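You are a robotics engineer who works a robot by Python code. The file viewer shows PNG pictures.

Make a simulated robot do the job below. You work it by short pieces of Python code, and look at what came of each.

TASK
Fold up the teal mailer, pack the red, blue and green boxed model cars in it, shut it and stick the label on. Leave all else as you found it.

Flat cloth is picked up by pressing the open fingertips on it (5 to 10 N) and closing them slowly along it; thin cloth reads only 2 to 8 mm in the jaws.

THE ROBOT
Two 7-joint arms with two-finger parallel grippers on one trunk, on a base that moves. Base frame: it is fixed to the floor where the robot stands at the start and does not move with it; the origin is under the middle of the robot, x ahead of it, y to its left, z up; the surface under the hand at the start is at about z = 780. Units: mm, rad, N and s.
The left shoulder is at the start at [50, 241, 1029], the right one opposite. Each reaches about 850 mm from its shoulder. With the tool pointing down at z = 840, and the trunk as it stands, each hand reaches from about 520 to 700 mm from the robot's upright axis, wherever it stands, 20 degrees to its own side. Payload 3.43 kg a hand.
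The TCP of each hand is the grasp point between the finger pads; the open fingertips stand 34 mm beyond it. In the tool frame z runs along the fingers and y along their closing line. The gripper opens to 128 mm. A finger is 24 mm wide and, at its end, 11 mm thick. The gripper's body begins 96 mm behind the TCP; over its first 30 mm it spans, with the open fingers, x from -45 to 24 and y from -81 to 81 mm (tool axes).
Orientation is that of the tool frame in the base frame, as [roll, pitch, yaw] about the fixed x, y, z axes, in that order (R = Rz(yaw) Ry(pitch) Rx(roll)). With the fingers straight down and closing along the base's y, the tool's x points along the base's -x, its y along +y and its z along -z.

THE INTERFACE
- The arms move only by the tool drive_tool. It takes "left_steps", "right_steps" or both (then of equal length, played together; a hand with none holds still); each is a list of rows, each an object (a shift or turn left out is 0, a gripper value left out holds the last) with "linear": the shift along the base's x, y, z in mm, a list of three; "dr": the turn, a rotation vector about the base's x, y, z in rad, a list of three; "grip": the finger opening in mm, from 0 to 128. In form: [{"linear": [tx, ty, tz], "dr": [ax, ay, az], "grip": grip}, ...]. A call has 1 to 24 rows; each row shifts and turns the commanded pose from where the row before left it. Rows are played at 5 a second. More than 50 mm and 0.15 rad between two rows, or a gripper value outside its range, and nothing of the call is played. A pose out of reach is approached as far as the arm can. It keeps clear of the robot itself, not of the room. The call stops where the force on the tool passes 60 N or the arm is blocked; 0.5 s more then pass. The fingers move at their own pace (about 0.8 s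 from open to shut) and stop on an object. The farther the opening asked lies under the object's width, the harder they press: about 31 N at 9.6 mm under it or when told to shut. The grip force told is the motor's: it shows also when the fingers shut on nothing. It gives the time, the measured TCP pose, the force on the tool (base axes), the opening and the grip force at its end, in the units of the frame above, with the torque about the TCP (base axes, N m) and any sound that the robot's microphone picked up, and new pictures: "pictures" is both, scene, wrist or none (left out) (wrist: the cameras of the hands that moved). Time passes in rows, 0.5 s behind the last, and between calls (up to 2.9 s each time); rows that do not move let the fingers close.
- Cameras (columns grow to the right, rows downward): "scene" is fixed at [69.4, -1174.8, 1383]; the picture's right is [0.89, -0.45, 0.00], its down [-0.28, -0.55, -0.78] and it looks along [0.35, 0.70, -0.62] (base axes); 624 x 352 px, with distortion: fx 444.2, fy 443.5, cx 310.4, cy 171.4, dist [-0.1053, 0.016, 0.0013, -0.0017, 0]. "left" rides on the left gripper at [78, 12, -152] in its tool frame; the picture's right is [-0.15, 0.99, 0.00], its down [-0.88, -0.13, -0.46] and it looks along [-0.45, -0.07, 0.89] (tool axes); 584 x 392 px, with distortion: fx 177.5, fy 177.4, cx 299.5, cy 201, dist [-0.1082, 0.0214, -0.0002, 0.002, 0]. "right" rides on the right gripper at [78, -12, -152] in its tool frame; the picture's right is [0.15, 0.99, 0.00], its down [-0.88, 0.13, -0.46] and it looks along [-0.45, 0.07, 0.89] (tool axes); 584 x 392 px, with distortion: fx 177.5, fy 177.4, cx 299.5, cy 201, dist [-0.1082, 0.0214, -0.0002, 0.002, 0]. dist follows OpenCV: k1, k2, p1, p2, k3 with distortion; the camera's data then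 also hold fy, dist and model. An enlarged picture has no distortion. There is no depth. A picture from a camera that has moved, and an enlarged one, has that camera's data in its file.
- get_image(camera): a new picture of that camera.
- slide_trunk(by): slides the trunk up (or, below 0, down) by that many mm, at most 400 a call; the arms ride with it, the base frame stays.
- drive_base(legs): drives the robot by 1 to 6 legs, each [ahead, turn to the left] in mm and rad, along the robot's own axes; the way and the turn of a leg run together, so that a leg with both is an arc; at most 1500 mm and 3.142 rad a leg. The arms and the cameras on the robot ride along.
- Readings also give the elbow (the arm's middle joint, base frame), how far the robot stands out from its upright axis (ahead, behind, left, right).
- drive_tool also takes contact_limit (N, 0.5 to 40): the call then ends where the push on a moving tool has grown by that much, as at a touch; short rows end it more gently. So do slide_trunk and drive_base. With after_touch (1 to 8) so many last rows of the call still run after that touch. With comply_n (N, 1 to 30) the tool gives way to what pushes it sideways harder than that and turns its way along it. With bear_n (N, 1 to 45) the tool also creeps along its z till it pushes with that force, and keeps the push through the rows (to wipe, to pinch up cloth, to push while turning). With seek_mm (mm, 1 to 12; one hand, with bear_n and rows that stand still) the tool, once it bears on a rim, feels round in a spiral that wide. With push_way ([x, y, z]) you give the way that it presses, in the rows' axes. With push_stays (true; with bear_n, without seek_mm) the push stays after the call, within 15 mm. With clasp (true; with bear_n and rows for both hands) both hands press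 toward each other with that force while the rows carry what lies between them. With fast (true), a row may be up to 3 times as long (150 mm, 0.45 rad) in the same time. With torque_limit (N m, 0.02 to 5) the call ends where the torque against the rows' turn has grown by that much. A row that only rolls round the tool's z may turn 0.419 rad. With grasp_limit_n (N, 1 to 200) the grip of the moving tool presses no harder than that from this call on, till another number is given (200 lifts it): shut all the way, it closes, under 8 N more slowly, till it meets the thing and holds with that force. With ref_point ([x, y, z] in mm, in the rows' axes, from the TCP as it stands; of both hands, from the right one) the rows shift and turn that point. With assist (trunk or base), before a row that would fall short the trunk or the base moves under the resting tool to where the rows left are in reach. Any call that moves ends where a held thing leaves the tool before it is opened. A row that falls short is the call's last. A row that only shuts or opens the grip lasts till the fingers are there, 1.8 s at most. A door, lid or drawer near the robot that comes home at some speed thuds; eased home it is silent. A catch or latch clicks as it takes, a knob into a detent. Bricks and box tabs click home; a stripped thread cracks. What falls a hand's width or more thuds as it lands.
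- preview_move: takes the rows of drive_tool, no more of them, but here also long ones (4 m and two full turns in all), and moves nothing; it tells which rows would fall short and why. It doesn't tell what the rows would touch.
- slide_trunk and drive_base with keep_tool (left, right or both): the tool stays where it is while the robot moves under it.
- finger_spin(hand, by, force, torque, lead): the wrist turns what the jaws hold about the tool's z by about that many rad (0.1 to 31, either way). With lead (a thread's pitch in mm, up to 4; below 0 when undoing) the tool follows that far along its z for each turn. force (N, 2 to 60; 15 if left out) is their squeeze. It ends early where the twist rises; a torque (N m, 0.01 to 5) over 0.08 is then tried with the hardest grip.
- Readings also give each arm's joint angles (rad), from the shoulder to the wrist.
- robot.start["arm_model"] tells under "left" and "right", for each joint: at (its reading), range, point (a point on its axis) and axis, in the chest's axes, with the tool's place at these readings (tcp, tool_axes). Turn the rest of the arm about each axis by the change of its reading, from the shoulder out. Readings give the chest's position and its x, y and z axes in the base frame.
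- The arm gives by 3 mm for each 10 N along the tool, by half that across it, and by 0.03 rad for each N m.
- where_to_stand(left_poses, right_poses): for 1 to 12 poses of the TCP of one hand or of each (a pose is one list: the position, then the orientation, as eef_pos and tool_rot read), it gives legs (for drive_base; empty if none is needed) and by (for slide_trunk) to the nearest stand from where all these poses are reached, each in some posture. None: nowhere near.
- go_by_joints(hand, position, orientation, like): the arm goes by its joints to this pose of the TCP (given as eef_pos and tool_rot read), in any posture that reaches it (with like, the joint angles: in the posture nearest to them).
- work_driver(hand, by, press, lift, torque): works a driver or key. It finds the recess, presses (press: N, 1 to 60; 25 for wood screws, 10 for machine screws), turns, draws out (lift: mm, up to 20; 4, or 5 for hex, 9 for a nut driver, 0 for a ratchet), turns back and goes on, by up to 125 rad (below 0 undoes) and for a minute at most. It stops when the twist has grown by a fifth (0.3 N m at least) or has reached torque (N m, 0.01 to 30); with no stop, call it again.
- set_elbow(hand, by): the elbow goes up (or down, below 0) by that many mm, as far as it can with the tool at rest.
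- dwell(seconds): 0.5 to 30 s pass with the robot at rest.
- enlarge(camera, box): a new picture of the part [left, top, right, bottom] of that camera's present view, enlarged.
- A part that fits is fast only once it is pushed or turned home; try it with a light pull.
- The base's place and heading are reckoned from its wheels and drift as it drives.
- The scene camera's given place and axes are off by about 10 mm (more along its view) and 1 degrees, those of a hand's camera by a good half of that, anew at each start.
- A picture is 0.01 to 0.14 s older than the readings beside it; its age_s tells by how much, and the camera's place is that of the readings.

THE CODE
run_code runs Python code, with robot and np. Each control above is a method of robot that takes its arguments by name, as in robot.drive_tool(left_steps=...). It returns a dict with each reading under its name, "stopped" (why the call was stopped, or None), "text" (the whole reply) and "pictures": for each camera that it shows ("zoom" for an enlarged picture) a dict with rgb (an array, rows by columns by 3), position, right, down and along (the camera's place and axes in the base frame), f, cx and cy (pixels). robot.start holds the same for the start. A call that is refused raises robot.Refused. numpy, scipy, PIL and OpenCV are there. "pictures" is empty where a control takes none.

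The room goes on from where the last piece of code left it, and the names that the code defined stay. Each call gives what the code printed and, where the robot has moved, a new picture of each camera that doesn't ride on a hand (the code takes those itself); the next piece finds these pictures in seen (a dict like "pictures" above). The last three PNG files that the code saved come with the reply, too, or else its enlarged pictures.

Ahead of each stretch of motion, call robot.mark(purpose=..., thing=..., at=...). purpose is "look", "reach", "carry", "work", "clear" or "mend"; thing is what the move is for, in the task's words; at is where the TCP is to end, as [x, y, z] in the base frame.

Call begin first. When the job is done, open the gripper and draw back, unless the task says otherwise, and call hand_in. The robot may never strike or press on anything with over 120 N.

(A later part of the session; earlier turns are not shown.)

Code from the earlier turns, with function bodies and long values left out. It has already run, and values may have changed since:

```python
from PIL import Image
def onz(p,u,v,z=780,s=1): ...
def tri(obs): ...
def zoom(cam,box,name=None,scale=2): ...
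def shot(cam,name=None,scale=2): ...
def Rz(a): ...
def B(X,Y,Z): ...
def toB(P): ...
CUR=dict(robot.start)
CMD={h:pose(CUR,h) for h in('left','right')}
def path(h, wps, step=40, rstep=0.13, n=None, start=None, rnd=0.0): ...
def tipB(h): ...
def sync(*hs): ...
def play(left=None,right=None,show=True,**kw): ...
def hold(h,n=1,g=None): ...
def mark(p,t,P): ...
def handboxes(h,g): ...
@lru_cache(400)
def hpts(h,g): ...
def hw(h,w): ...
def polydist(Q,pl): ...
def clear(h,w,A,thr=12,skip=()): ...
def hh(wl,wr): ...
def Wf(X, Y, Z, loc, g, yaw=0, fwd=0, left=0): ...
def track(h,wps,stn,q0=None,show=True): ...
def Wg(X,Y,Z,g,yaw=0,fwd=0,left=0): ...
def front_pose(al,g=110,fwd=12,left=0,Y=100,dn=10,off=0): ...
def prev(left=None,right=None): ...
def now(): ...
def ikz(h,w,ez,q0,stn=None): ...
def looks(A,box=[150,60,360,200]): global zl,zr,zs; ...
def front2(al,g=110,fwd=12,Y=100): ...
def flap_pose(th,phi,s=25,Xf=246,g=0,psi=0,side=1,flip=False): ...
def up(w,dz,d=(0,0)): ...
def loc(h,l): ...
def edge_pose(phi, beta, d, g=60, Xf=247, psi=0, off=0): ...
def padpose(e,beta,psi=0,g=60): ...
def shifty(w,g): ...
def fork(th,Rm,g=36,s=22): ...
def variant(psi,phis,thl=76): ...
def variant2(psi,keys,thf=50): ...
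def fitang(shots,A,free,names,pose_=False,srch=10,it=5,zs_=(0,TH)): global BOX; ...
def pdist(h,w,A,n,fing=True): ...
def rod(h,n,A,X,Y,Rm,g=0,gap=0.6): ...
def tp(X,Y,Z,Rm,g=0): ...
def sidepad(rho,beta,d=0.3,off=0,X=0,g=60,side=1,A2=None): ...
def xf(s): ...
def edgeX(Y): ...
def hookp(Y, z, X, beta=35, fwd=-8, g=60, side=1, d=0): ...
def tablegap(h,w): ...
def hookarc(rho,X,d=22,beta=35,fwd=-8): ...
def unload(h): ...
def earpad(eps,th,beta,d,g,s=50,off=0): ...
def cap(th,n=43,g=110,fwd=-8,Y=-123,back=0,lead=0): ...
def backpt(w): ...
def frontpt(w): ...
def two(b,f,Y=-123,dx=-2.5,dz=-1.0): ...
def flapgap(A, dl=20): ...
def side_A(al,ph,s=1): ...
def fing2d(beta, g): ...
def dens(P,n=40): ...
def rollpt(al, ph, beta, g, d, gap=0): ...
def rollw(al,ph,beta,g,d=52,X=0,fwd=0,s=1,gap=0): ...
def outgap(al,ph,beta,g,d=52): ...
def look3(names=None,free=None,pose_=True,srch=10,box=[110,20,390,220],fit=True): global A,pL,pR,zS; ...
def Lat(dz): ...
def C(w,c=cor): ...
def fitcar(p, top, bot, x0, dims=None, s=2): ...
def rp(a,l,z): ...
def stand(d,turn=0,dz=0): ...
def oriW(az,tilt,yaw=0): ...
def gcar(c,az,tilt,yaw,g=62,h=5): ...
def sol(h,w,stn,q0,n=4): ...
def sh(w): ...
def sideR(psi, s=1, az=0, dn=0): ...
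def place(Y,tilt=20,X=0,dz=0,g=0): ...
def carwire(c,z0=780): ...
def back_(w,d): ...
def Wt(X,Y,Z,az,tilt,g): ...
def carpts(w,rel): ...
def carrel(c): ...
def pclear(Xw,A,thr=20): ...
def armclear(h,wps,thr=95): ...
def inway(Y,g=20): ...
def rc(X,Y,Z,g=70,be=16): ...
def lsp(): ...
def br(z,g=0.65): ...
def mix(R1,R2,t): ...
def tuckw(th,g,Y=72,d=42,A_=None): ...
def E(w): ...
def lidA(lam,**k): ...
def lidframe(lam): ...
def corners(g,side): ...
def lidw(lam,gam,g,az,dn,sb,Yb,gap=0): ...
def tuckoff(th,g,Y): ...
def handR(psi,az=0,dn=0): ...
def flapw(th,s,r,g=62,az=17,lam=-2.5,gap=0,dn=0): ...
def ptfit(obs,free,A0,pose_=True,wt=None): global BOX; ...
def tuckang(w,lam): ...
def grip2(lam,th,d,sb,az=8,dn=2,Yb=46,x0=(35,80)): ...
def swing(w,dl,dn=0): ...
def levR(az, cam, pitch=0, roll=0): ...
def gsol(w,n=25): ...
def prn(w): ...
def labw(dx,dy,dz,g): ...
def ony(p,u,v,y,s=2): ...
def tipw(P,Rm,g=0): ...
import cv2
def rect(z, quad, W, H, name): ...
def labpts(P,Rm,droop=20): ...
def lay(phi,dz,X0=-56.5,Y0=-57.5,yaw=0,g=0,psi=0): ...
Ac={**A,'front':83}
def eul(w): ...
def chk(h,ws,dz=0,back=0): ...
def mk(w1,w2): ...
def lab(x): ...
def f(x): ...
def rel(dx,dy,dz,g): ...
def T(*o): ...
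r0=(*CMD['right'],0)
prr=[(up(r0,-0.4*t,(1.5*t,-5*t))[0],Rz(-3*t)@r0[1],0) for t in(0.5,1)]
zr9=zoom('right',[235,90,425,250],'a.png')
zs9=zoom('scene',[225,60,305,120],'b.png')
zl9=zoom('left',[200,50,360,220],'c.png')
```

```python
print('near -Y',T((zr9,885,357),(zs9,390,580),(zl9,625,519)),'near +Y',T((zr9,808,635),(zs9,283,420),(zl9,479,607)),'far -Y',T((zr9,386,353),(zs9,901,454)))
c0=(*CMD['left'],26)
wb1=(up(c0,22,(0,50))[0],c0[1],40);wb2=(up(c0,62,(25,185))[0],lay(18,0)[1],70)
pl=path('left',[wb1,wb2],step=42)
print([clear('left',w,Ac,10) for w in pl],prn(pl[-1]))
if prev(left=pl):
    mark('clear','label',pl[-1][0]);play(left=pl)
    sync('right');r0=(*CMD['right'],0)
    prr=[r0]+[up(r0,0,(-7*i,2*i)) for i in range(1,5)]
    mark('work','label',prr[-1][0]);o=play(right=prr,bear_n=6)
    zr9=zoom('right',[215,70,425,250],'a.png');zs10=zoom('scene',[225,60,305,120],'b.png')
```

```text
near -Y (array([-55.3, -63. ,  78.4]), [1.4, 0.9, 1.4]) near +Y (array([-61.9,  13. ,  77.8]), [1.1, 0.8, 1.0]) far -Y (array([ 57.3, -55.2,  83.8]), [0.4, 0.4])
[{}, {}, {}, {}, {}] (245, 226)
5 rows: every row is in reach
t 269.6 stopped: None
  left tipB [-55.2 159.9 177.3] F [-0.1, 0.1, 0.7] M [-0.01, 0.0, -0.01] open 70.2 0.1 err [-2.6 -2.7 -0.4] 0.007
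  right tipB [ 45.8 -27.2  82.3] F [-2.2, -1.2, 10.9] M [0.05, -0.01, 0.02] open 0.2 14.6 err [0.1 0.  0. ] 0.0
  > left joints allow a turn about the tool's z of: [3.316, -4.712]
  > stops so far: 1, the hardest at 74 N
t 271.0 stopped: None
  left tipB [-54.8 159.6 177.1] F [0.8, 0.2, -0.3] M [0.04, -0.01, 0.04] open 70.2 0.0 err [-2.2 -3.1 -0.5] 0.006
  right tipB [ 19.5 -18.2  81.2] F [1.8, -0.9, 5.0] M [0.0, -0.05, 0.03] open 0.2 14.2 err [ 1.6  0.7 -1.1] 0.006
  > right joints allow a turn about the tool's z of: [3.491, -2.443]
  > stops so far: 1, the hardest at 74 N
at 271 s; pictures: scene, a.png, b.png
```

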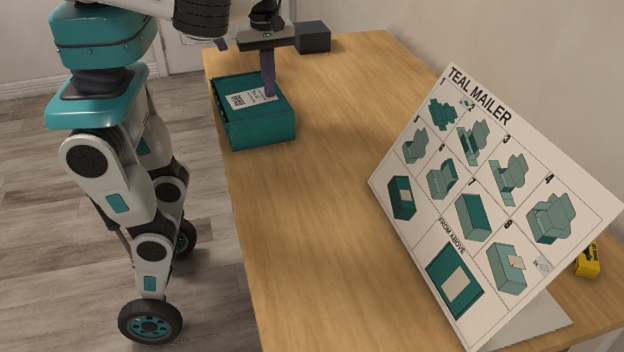

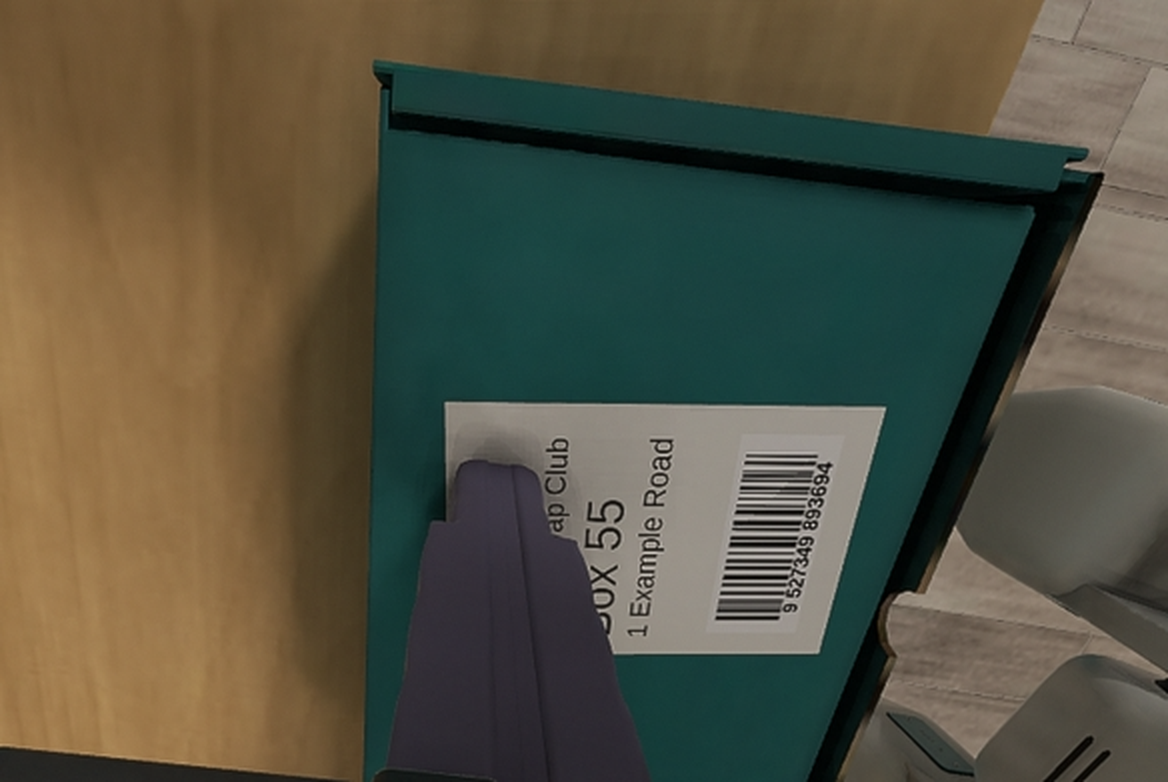

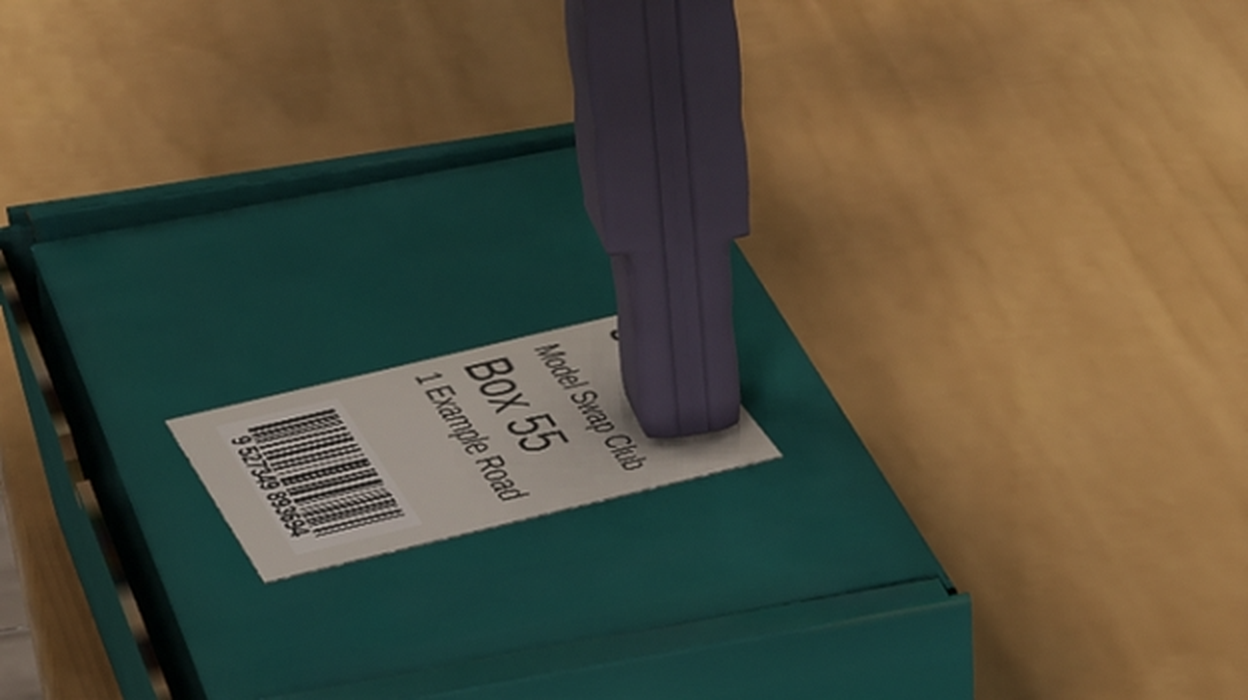

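```python
sync('right');r0=(*CMD['right'],0)
prr=[up(r0,0,(10*i,-2.7*i)) for i in range(1,4)]
mark('mend','teal mailer',prr[-1][0]);o=play(right=prr,bear_n=6)
zr9=zoom('right',[215,70,425,250],'a.png');zs10=zoom('scene',[225,60,305,120],'b.png');zl10=zoom('left',[170,100,320,250],'c.png')
```

```text
t 272.0 stopped: None
  left tipB [-55.  159.8 177. ] F [0.2, -0.5, -0.6] M [-0.02, 0.0, 0.04] open 70.2 0.0 err [-2.4 -2.9 -0.6] 0.005
  right tipB [ 47.6 -27.   80.9] F [-1.7, 1.2, 6.3] M [0.09, 0.03, 0.0] open 0.2 14.3 err [-1.6 -0.5 -0.3] 0.011
  > right joints allow a turn about the tool's z of: [3.84, -2.443]
  > stops so far: 1, the hardest at 74 N
at 272 s; pictures: scene, a.png, b.png, c.png
```

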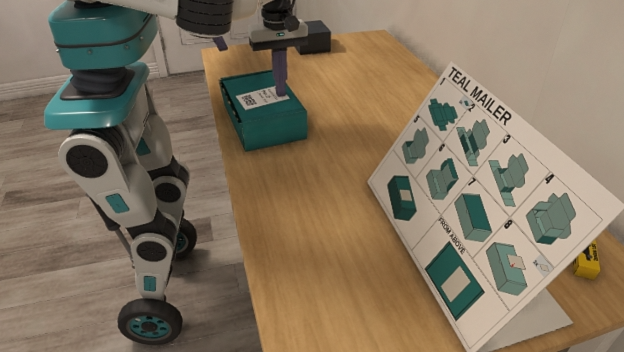

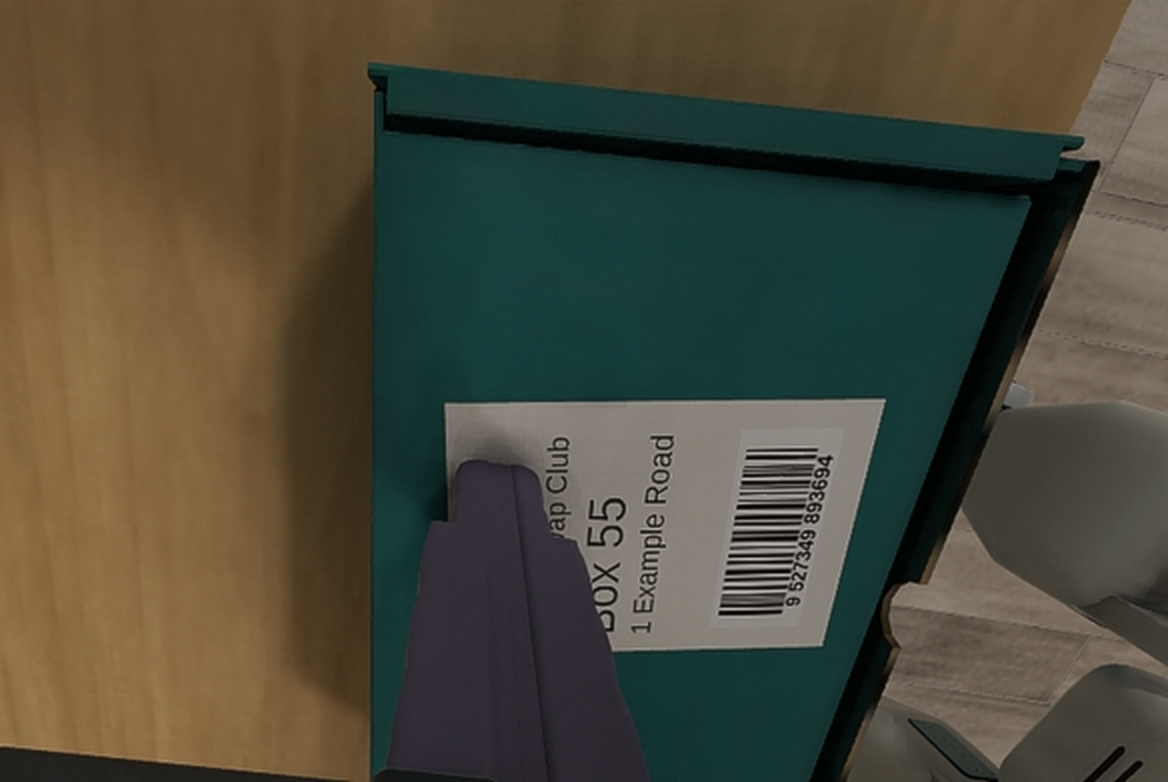

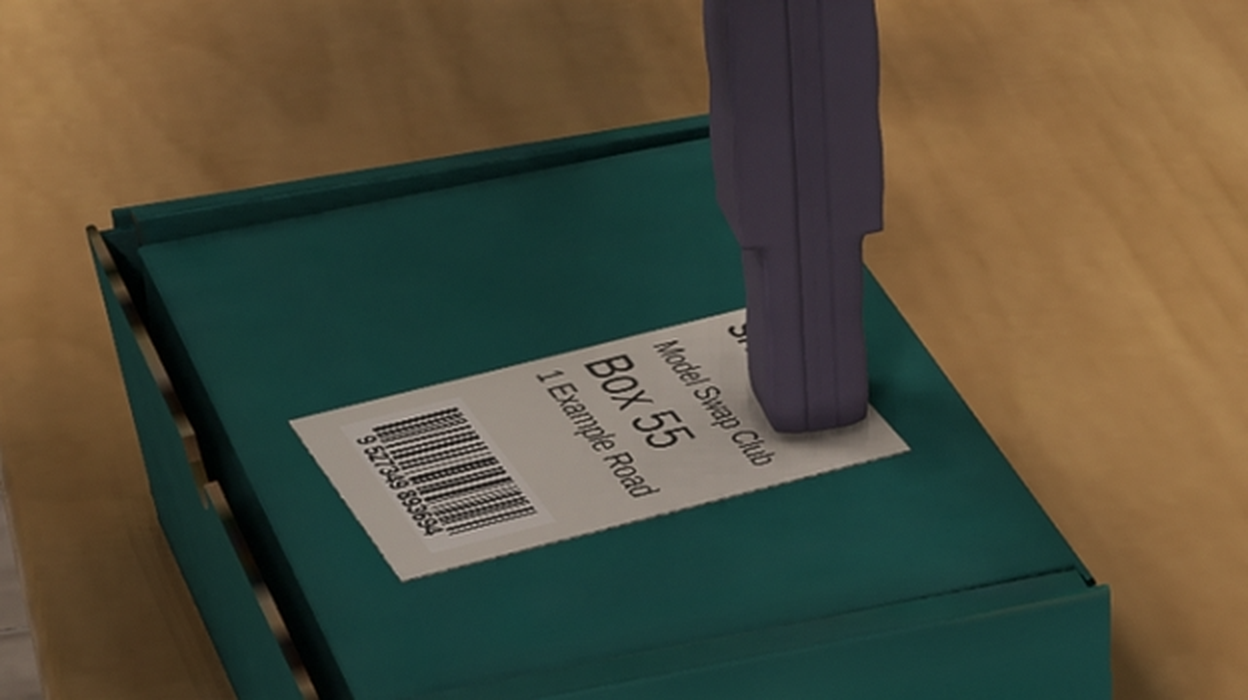

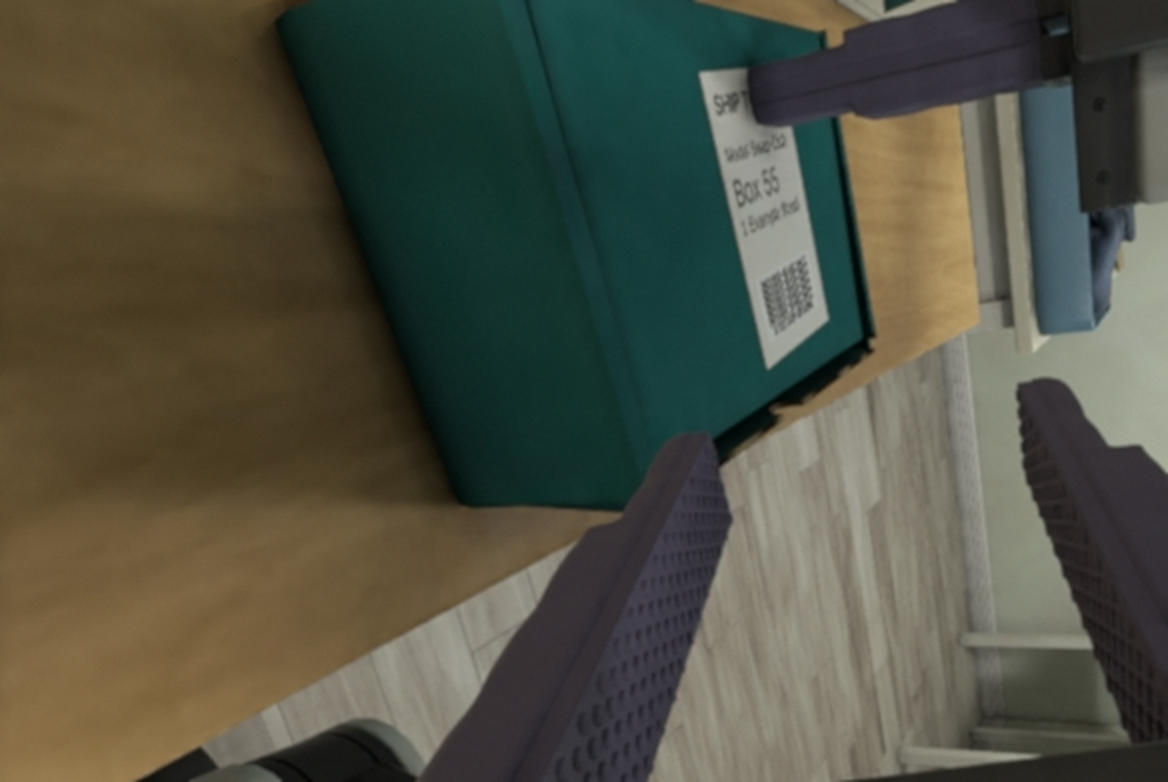

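```python
c_nr=T((zr9,885,399),(zs10,402,581),(zl10,829,320))[0];c_nl=T((zr9,823,645),(zs10,289,421),(zl10,769,368))[0];c_fr=T((zr9,444,404),(zs10,910,450))[0]
print(c_nr,c_nl,c_fr)
def LP(u,v): return c_nr+(c_fr-c_nr)*u/114+(c_nl-c_nr)*v/76
spots=[(100,58),(79,57),(79,19),(57,19),(57,57),(35,57),(35,19),(13,19),(13,57)]
def dab(u,v):
    q=LP(u,v);sync('right');t=tipB('right');r0=(*CMD['right'],0);d=q[:2]-t[:2]
    zt=max(q[2],t[2])+5.5-t[2]
    mark('work','label',B(q[0],q[1],q[2]+34))
    play(right=[up(r0,zt+1,d*0.05),up(r0,zt+1.5,d*0.6),up(r0,zt,d)],show=False)
    r0=(*CMD['right'],0);t=tipB('right');n=int((t[2]-(q[2]-6))/1.5)+1
    o=play(right=[up(r0,-1.5*i) for i in range(1,n+1)],contact_limit=6,show=False)
    print((u,v),'aim',q.round(1),'hover',t.round(1),'tip',tipB('right').round(1),'F',CUR['right_ft_force'],bool(o['stopped']),[l for l in o['text'].split('\n') if 'sound' in l or 'heard' in l])
    return o
for u,v in spots[:4]:
    o=dab(u,v)
    if not o['stopped']: break
zr9=zoom('right',[215,70,425,250],'a.png');zs10=zoom('scene',[225,60,305,120],'b.png')
```

```text
[-53.  -64.   78.6] [-60.6  11.5  78.5] [ 60.7 -52.6  82.8]
(100, 58) aim [40.9  3.6 82.2] hover [39.7  3.5 86.1] tip [40.   3.7 81.7] F [-0.5, 0.2, 1.1] True []
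(79, 57) aim [20.1  0.5 81.4] hover [20.6 -0.2 85.8] tip [21.3  0.9 80.7] F [0.3, -0.9, 1.0] True []
(79, 19) aim [ 23.9 -37.2  81.5] hover [ 24.6 -36.2  87.6] tip [ 23.2 -37.3  81.4] F [0.1, -0.3, 1.7] True []
(57, 19) aim [  2.  -39.4  80.7] hover [  2.4 -40.7  85.5] tip [  2.2 -41.4  81.5] F [-0.2, -1.0, 0.2] True []
at 284 s; pictures: scene, a.png, b.png
```

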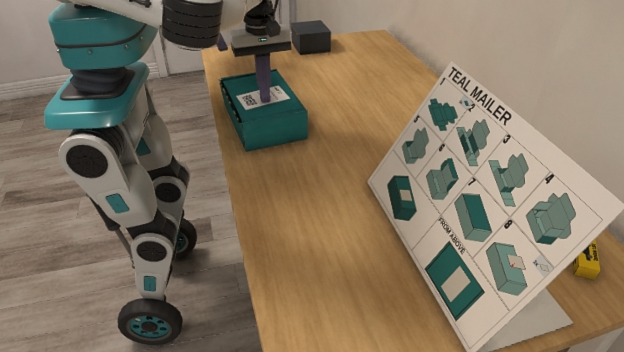

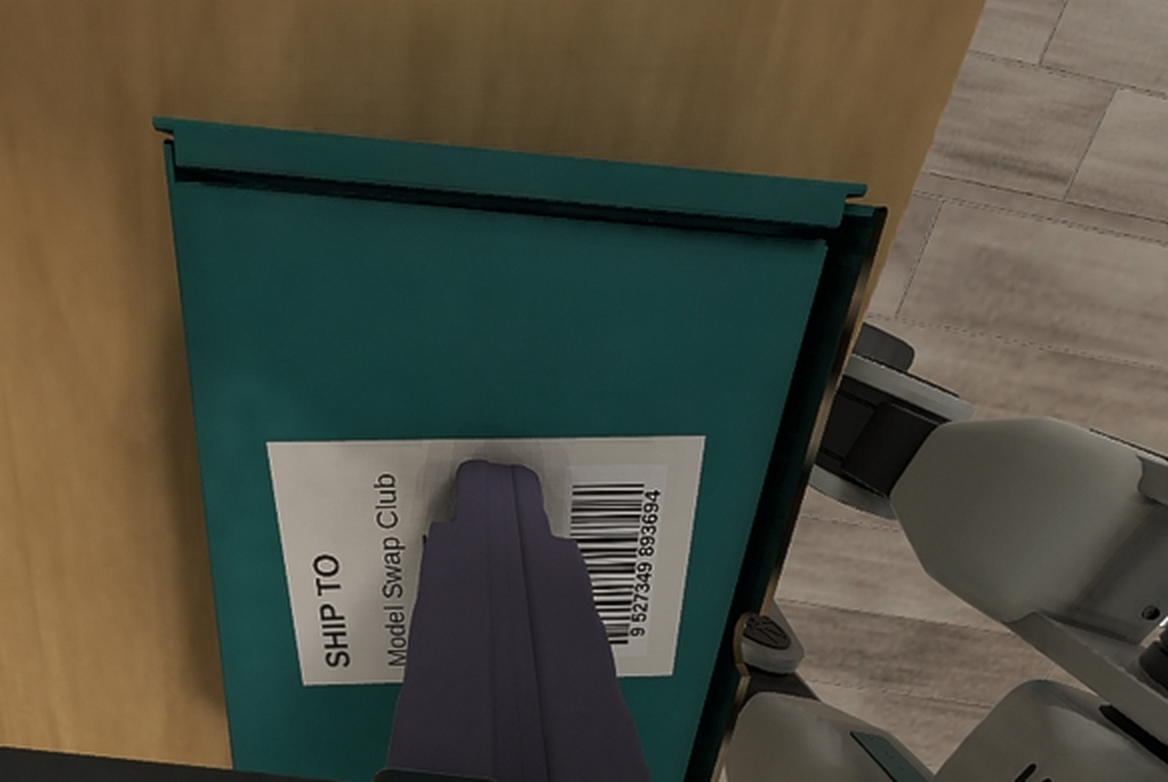

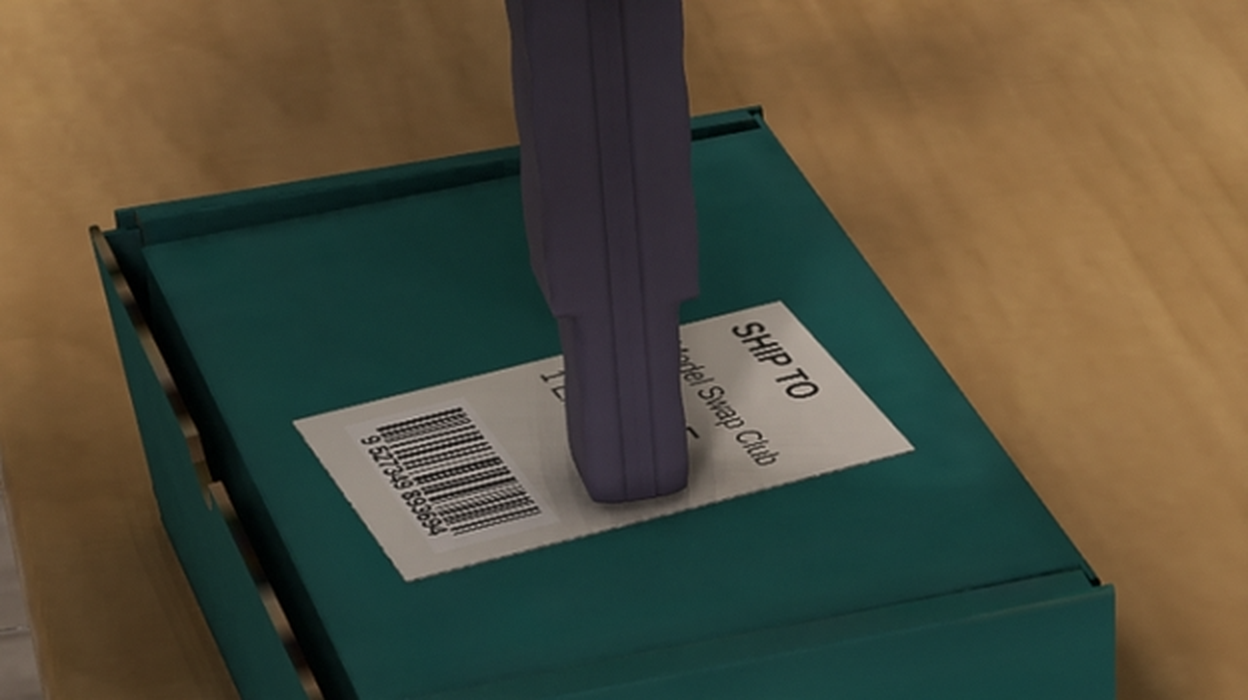

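```python
def dab2(u,v,F=7):
    q=LP(u,v);sync('right');t=tipB('right');r0=(*CMD['right'],0);d=q[:2]-t[:2]
    zt=max(q[2],t[2])+5.5-t[2]
    mark('work','label',B(q[0],q[1],q[2]+34))
    play(right=[up(r0,zt+1.5,d*0.03),up(r0,zt+2,d*0.6),up(r0,zt,d),up(r0,q[2]+2.5-t[2],d)],show=False)
    t=tipB('right');o=play(right=hold('right',4),bear_n=F,show=False)
    print((u,v),'aim',q.round(1),'hover',t.round(1),'tip',tipB('right').round(1),'F',CUR['right_ft_force'],o['stopped'],[l for l in o['text'].split('\n') if 'sound' in l or 'heard' in l or 'right_mean' in l])
    return tipB('right')[2]-q[2]
for u,v in spots[4:]:
    dz=dab2(u,v)
    if dz<-4 or CUR['right_ft_force'][2]<3: break
zr9=zoom('right',[195,70,405,250],'a.png');zs10=zoom('scene',[225,60,305,120],'b.png');zl10=zoom('left',[170,100,320,250],'c.png')
```

```text
(57, 57) aim [-1.8 -1.7 80.6] hover [-0.6 -0.5 82.6] tip [-1.7 -1.  79.2] F [-1.3, -0.4, 7.3] None ['right_mean force: [-1.0, -0.94, 5.84]']
(35, 57) aim [-23.8  -3.9  79.8] hover [-21.7  -5.3  78.9] tip [-21.6  -5.3  78.8] F [-0.6, -1.4, 7.9] None ['right_mean force: [-1.18, -1.13, 6.54]']
(35, 19) aim [-20.  -41.6  79.9] hover [-22.4 -41.5  80. ] tip [-22.7 -41.5  79.6] F [-2.3, -0.8, 7.3] None ['right_mean force: [-1.35, -0.51, 6.7]']
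(13, 19) aim [-41.9 -43.8  79.1] hover [-41.1 -42.9  80. ] tip [-41.1 -42.9  79.9] F [-2.4, -0.8, 7.6] None ['right_mean force: [-1.7, -1.04, 6.16]']
(13, 57) aim [-45.7  -6.1  79. ] hover [-44.9  -6.3  79. ] tip [-45.   -6.2  79. ] F [-1.0, -1.5, 5.2] None ['right_mean force: [-0.91, -1.85, 6.62]']
at 294 s; pictures: scene, a.png, b.png, c.png
```

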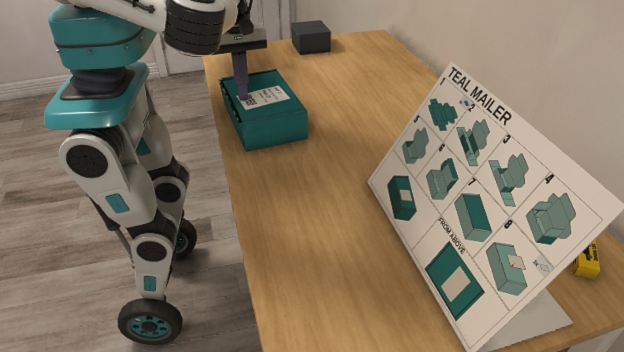

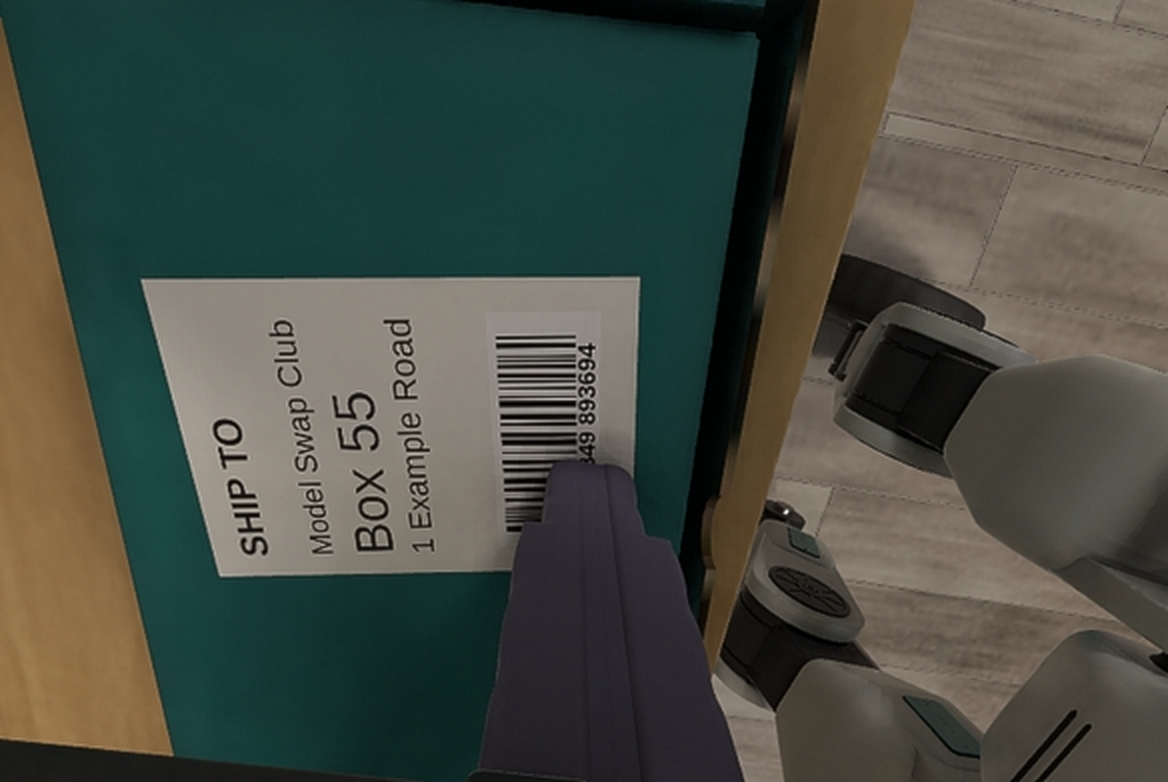

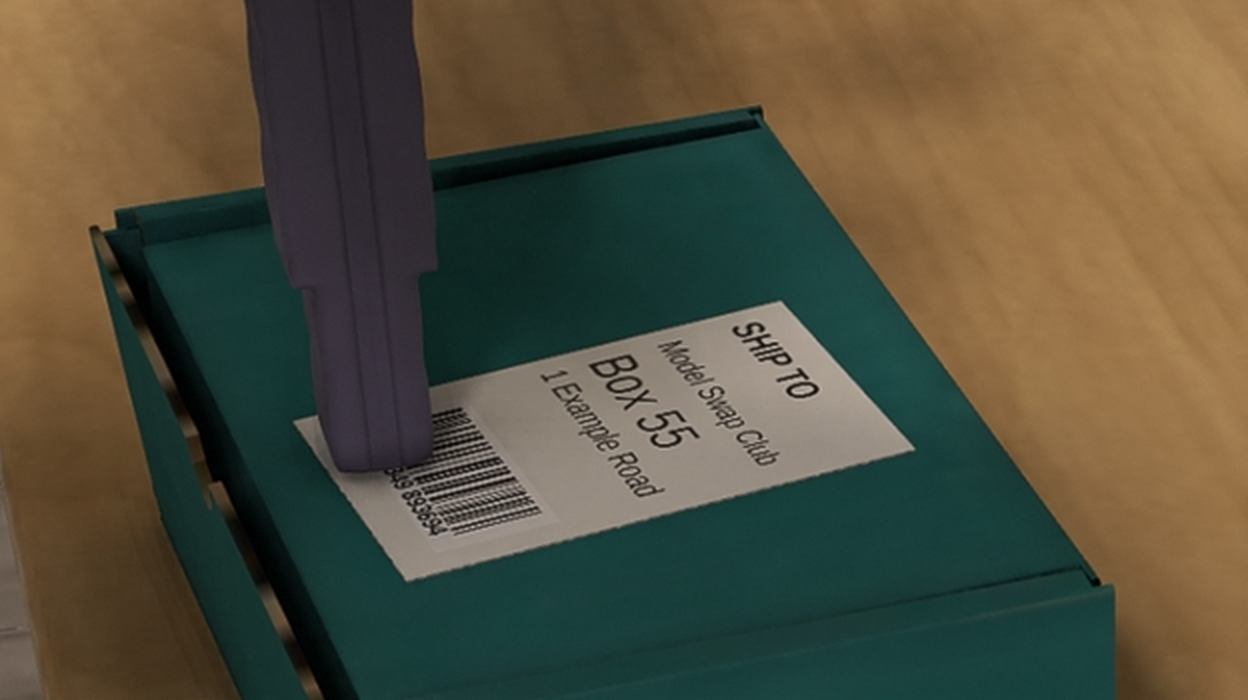

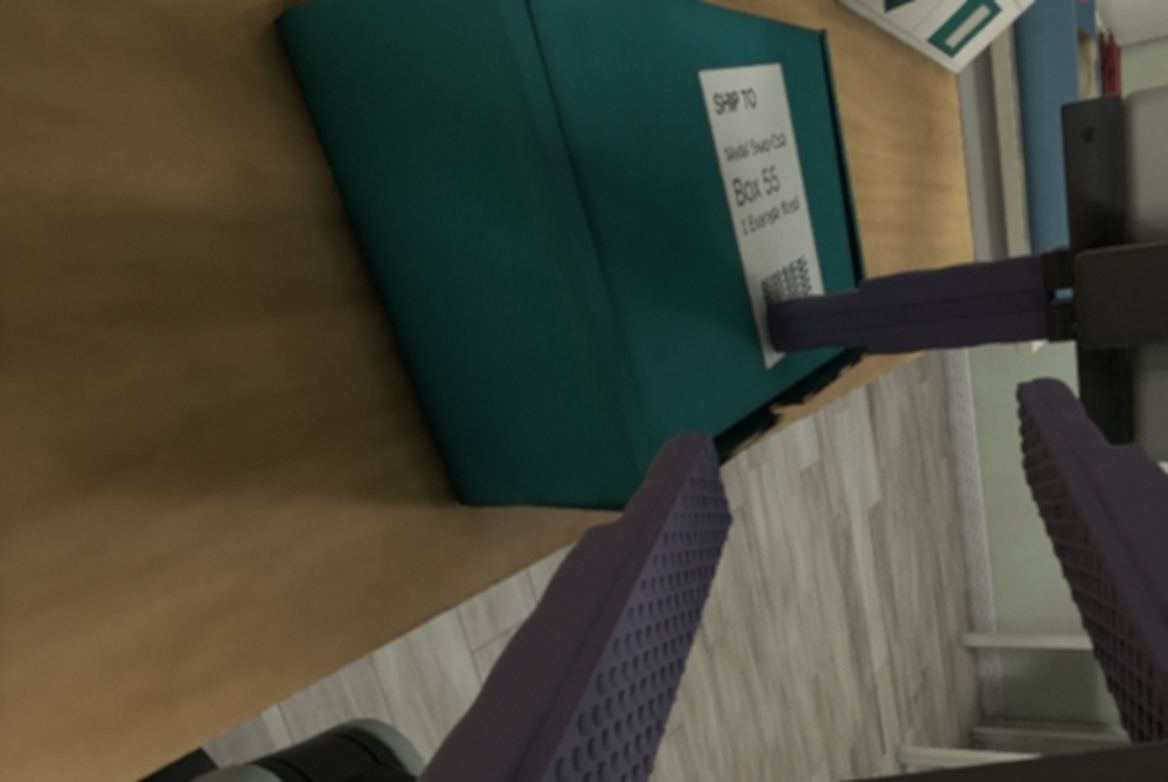

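```python
za=zoom('right',[290,40,400,150]);Image.fromarray(np.clip(np.asarray(za['rgb']).astype(float)*2.6,0,255).astype('uint8')).resize((1168,784),Image.LANCZOS).save('a.png')
zb=zoom('right',[285,130,395,250]);Image.fromarray(np.clip(np.asarray(zb['rgb']).astype(float)*2.6,0,255).astype('uint8')).resize((1168,784),Image.LANCZOS).save('b.png')
pr=shot('right','r.png')
```

```text
at 294 s; pictures: a.png, b.png, r.png
```

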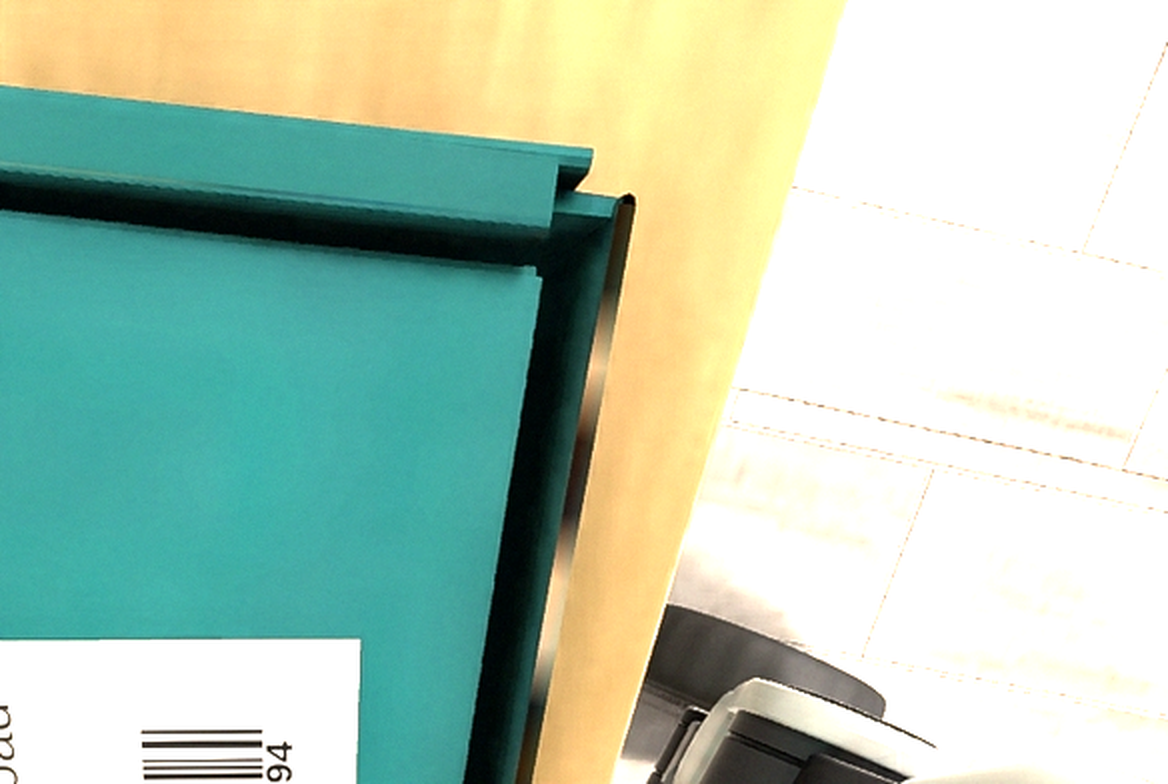

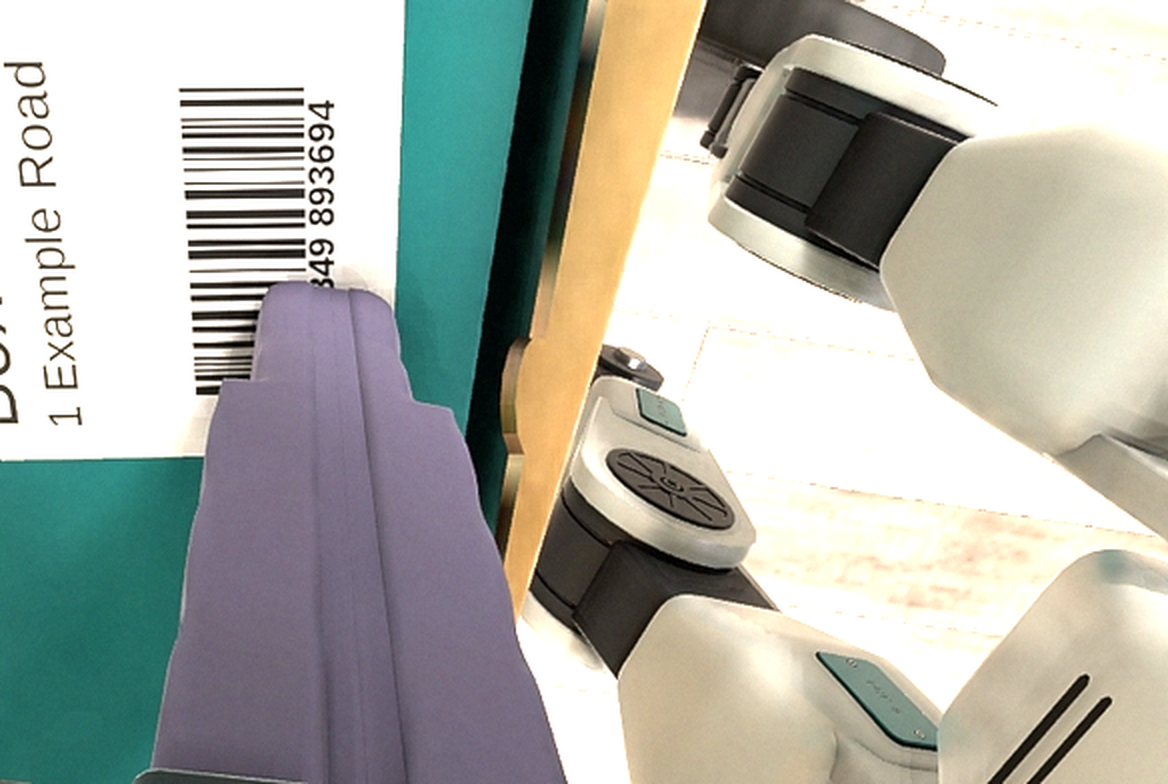

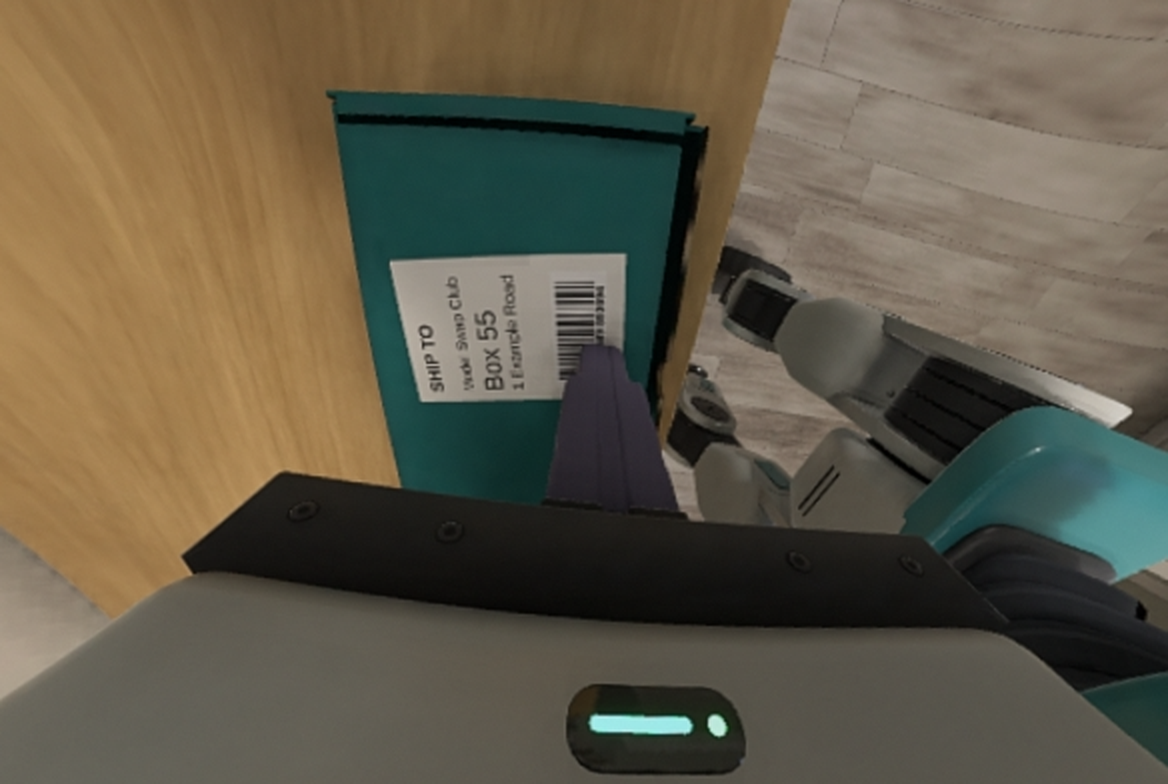

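```python
dab2(76,38,F=10)
sync('right');r0=(*CMD['right'],0)
prr=path('right',[up(r0,25),(*up(r0,80,(-15,-70))[:2],40),(*up(r0,115,(-45,-190))[:2],80)],step=42)
if prev(right=prr):
    mark('clear','teal mailer',prr[-1][0]);play(right=prr)
    ps2=shot('scene','s.png');zs11=zoom('scene',[205,55,325,160],'b.png');pr=shot('right','r.png')
```

```text
(76, 38) aim [ 19.  -18.6  81.4] hover [ 19.6 -19.2  83.3] tip [ 19.7 -20.2  80.5] F [-1.9, -1.9, 11.3] None ['right_mean force: [-2.01, -1.31, 8.17]']
6 rows: every row is in reach
t 297.9 stopped: None
  left tipB [-52.2 160.5 175.7] F [-0.2, -0.4, -0.6] M [-0.02, 0.03, -0.02] open 70.2 0.1 err [ 0.4 -2.5 -1.9] 0.004
  right tipB [ -24.7 -208.4  191. ] F [-0.2, -0.4, -0.2] M [0.03, 0.04, 0.01] open 80.0 0.0 err [ 0.9  1.5 -4.5] 0.008
  > right joints allow a turn about the tool's z of: [3.84, -2.094]
  > stops so far: 1, the hardest at 74 N
at 298 s; pictures: scene, s.png, b.png, r.png
```

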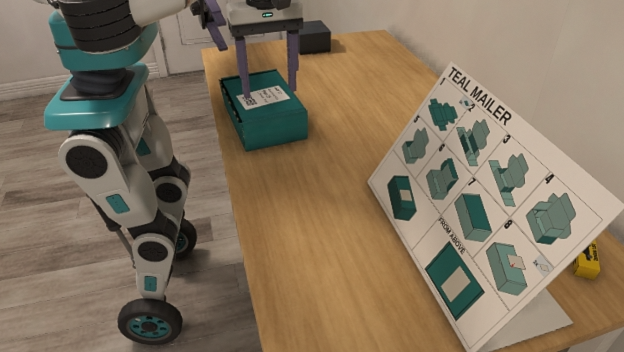

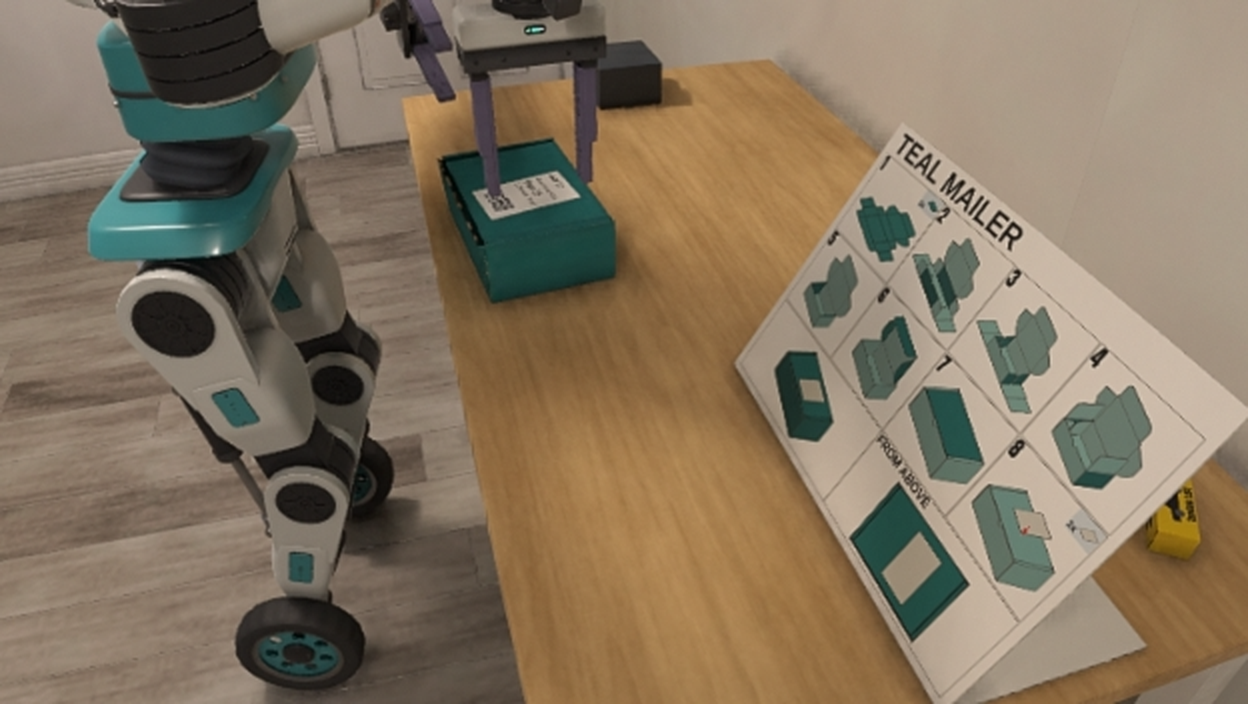

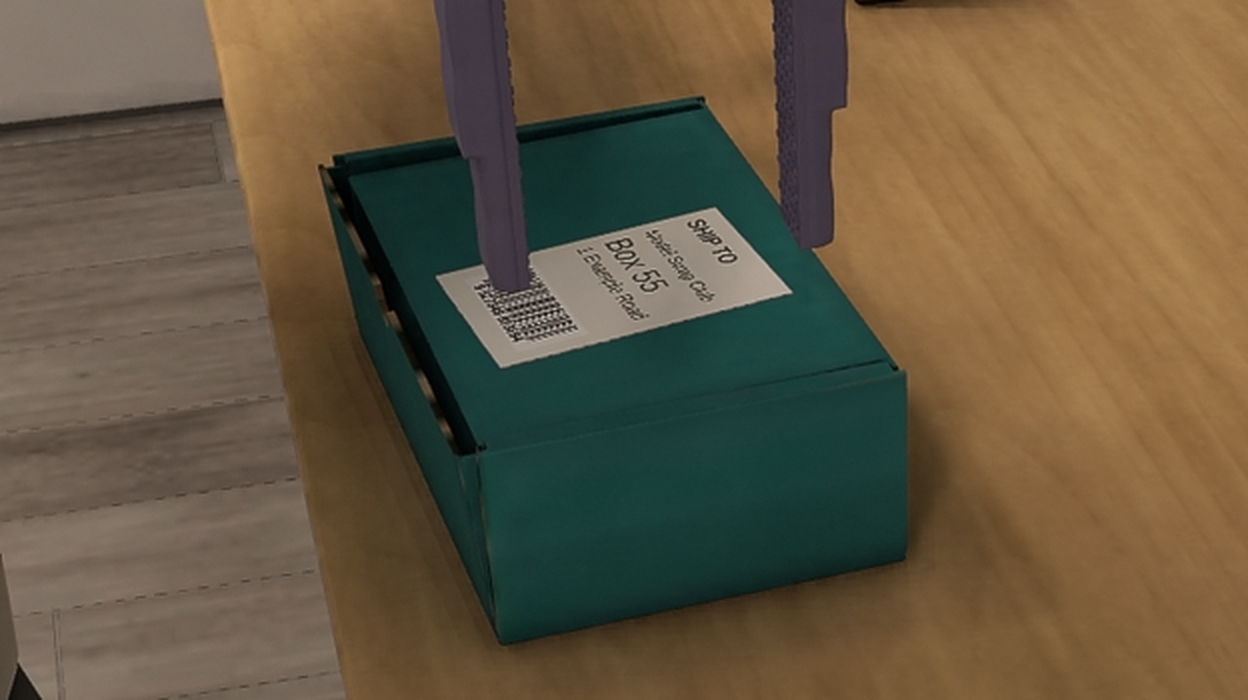

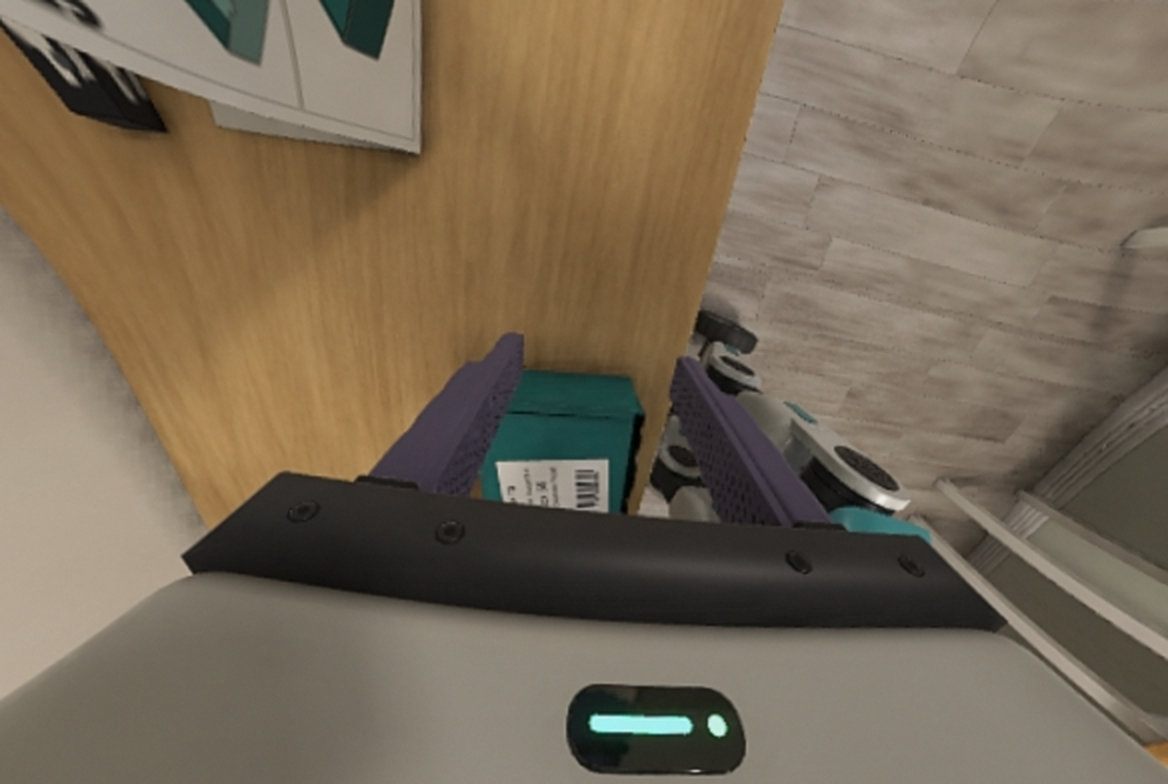

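```python
o=robot.dwell(seconds=3);print([l for l in o['text'].split('\n') if 'sound' in l or 'heard' in l or 'stops' in l])
zs12=zoom('scene',[205,55,325,160])
print('change while at rest',np.abs(cv2.GaussianBlur(np.asarray(zs12['rgb']).astype(float)-np.asarray(zs11['rgb']).astype(float),(5,5),0)).max().round(1))
lc=np.array([toB(onz(zs11,u,v,780+z,2)) for u,v,z in((501,367,78.5),(793,294,82),(716,207,82),(436,274,78.5))])
wc=np.array([toB(onz(zs11,u,v,780+z,2)) for u,v,z in((479,457,81),(906,372,81),(704,97,81),(333,157,81))])
ex=(wc[1]-wc[0]+wc[2]-wc[3]);ex[2]=0;ex/=np.linalg.norm(ex);ey=np.cross([0,0,1],ex);d=lc.mean(0)-wc.mean(0);la=lc[1]-lc[0]+lc[2]-lc[3]
print('label centre from box centre: along',round(d@ex,1),'left',round(d@ey,1),'turn',round(np.degrees(np.arctan2(la@ey,la@ex)),1))
s0=np.asarray(robot.start['pictures']['scene']['rgb']).astype('uint8');s1=np.asarray(shot('scene')['rgb']).astype('uint8')
Image.fromarray(np.hstack([s0,s1])).resize((1872,528),Image.LANCZOS).save('cmp.png');zl=shot('left','l.png')
```

```text
['stops so far: 1, the hardest at 74 N']
change while at rest 30.5
label centre from box centre: along -1.4 left -19.3 turn 3.6
at 301 s; pictures: scene, cmp.png, l.png
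```

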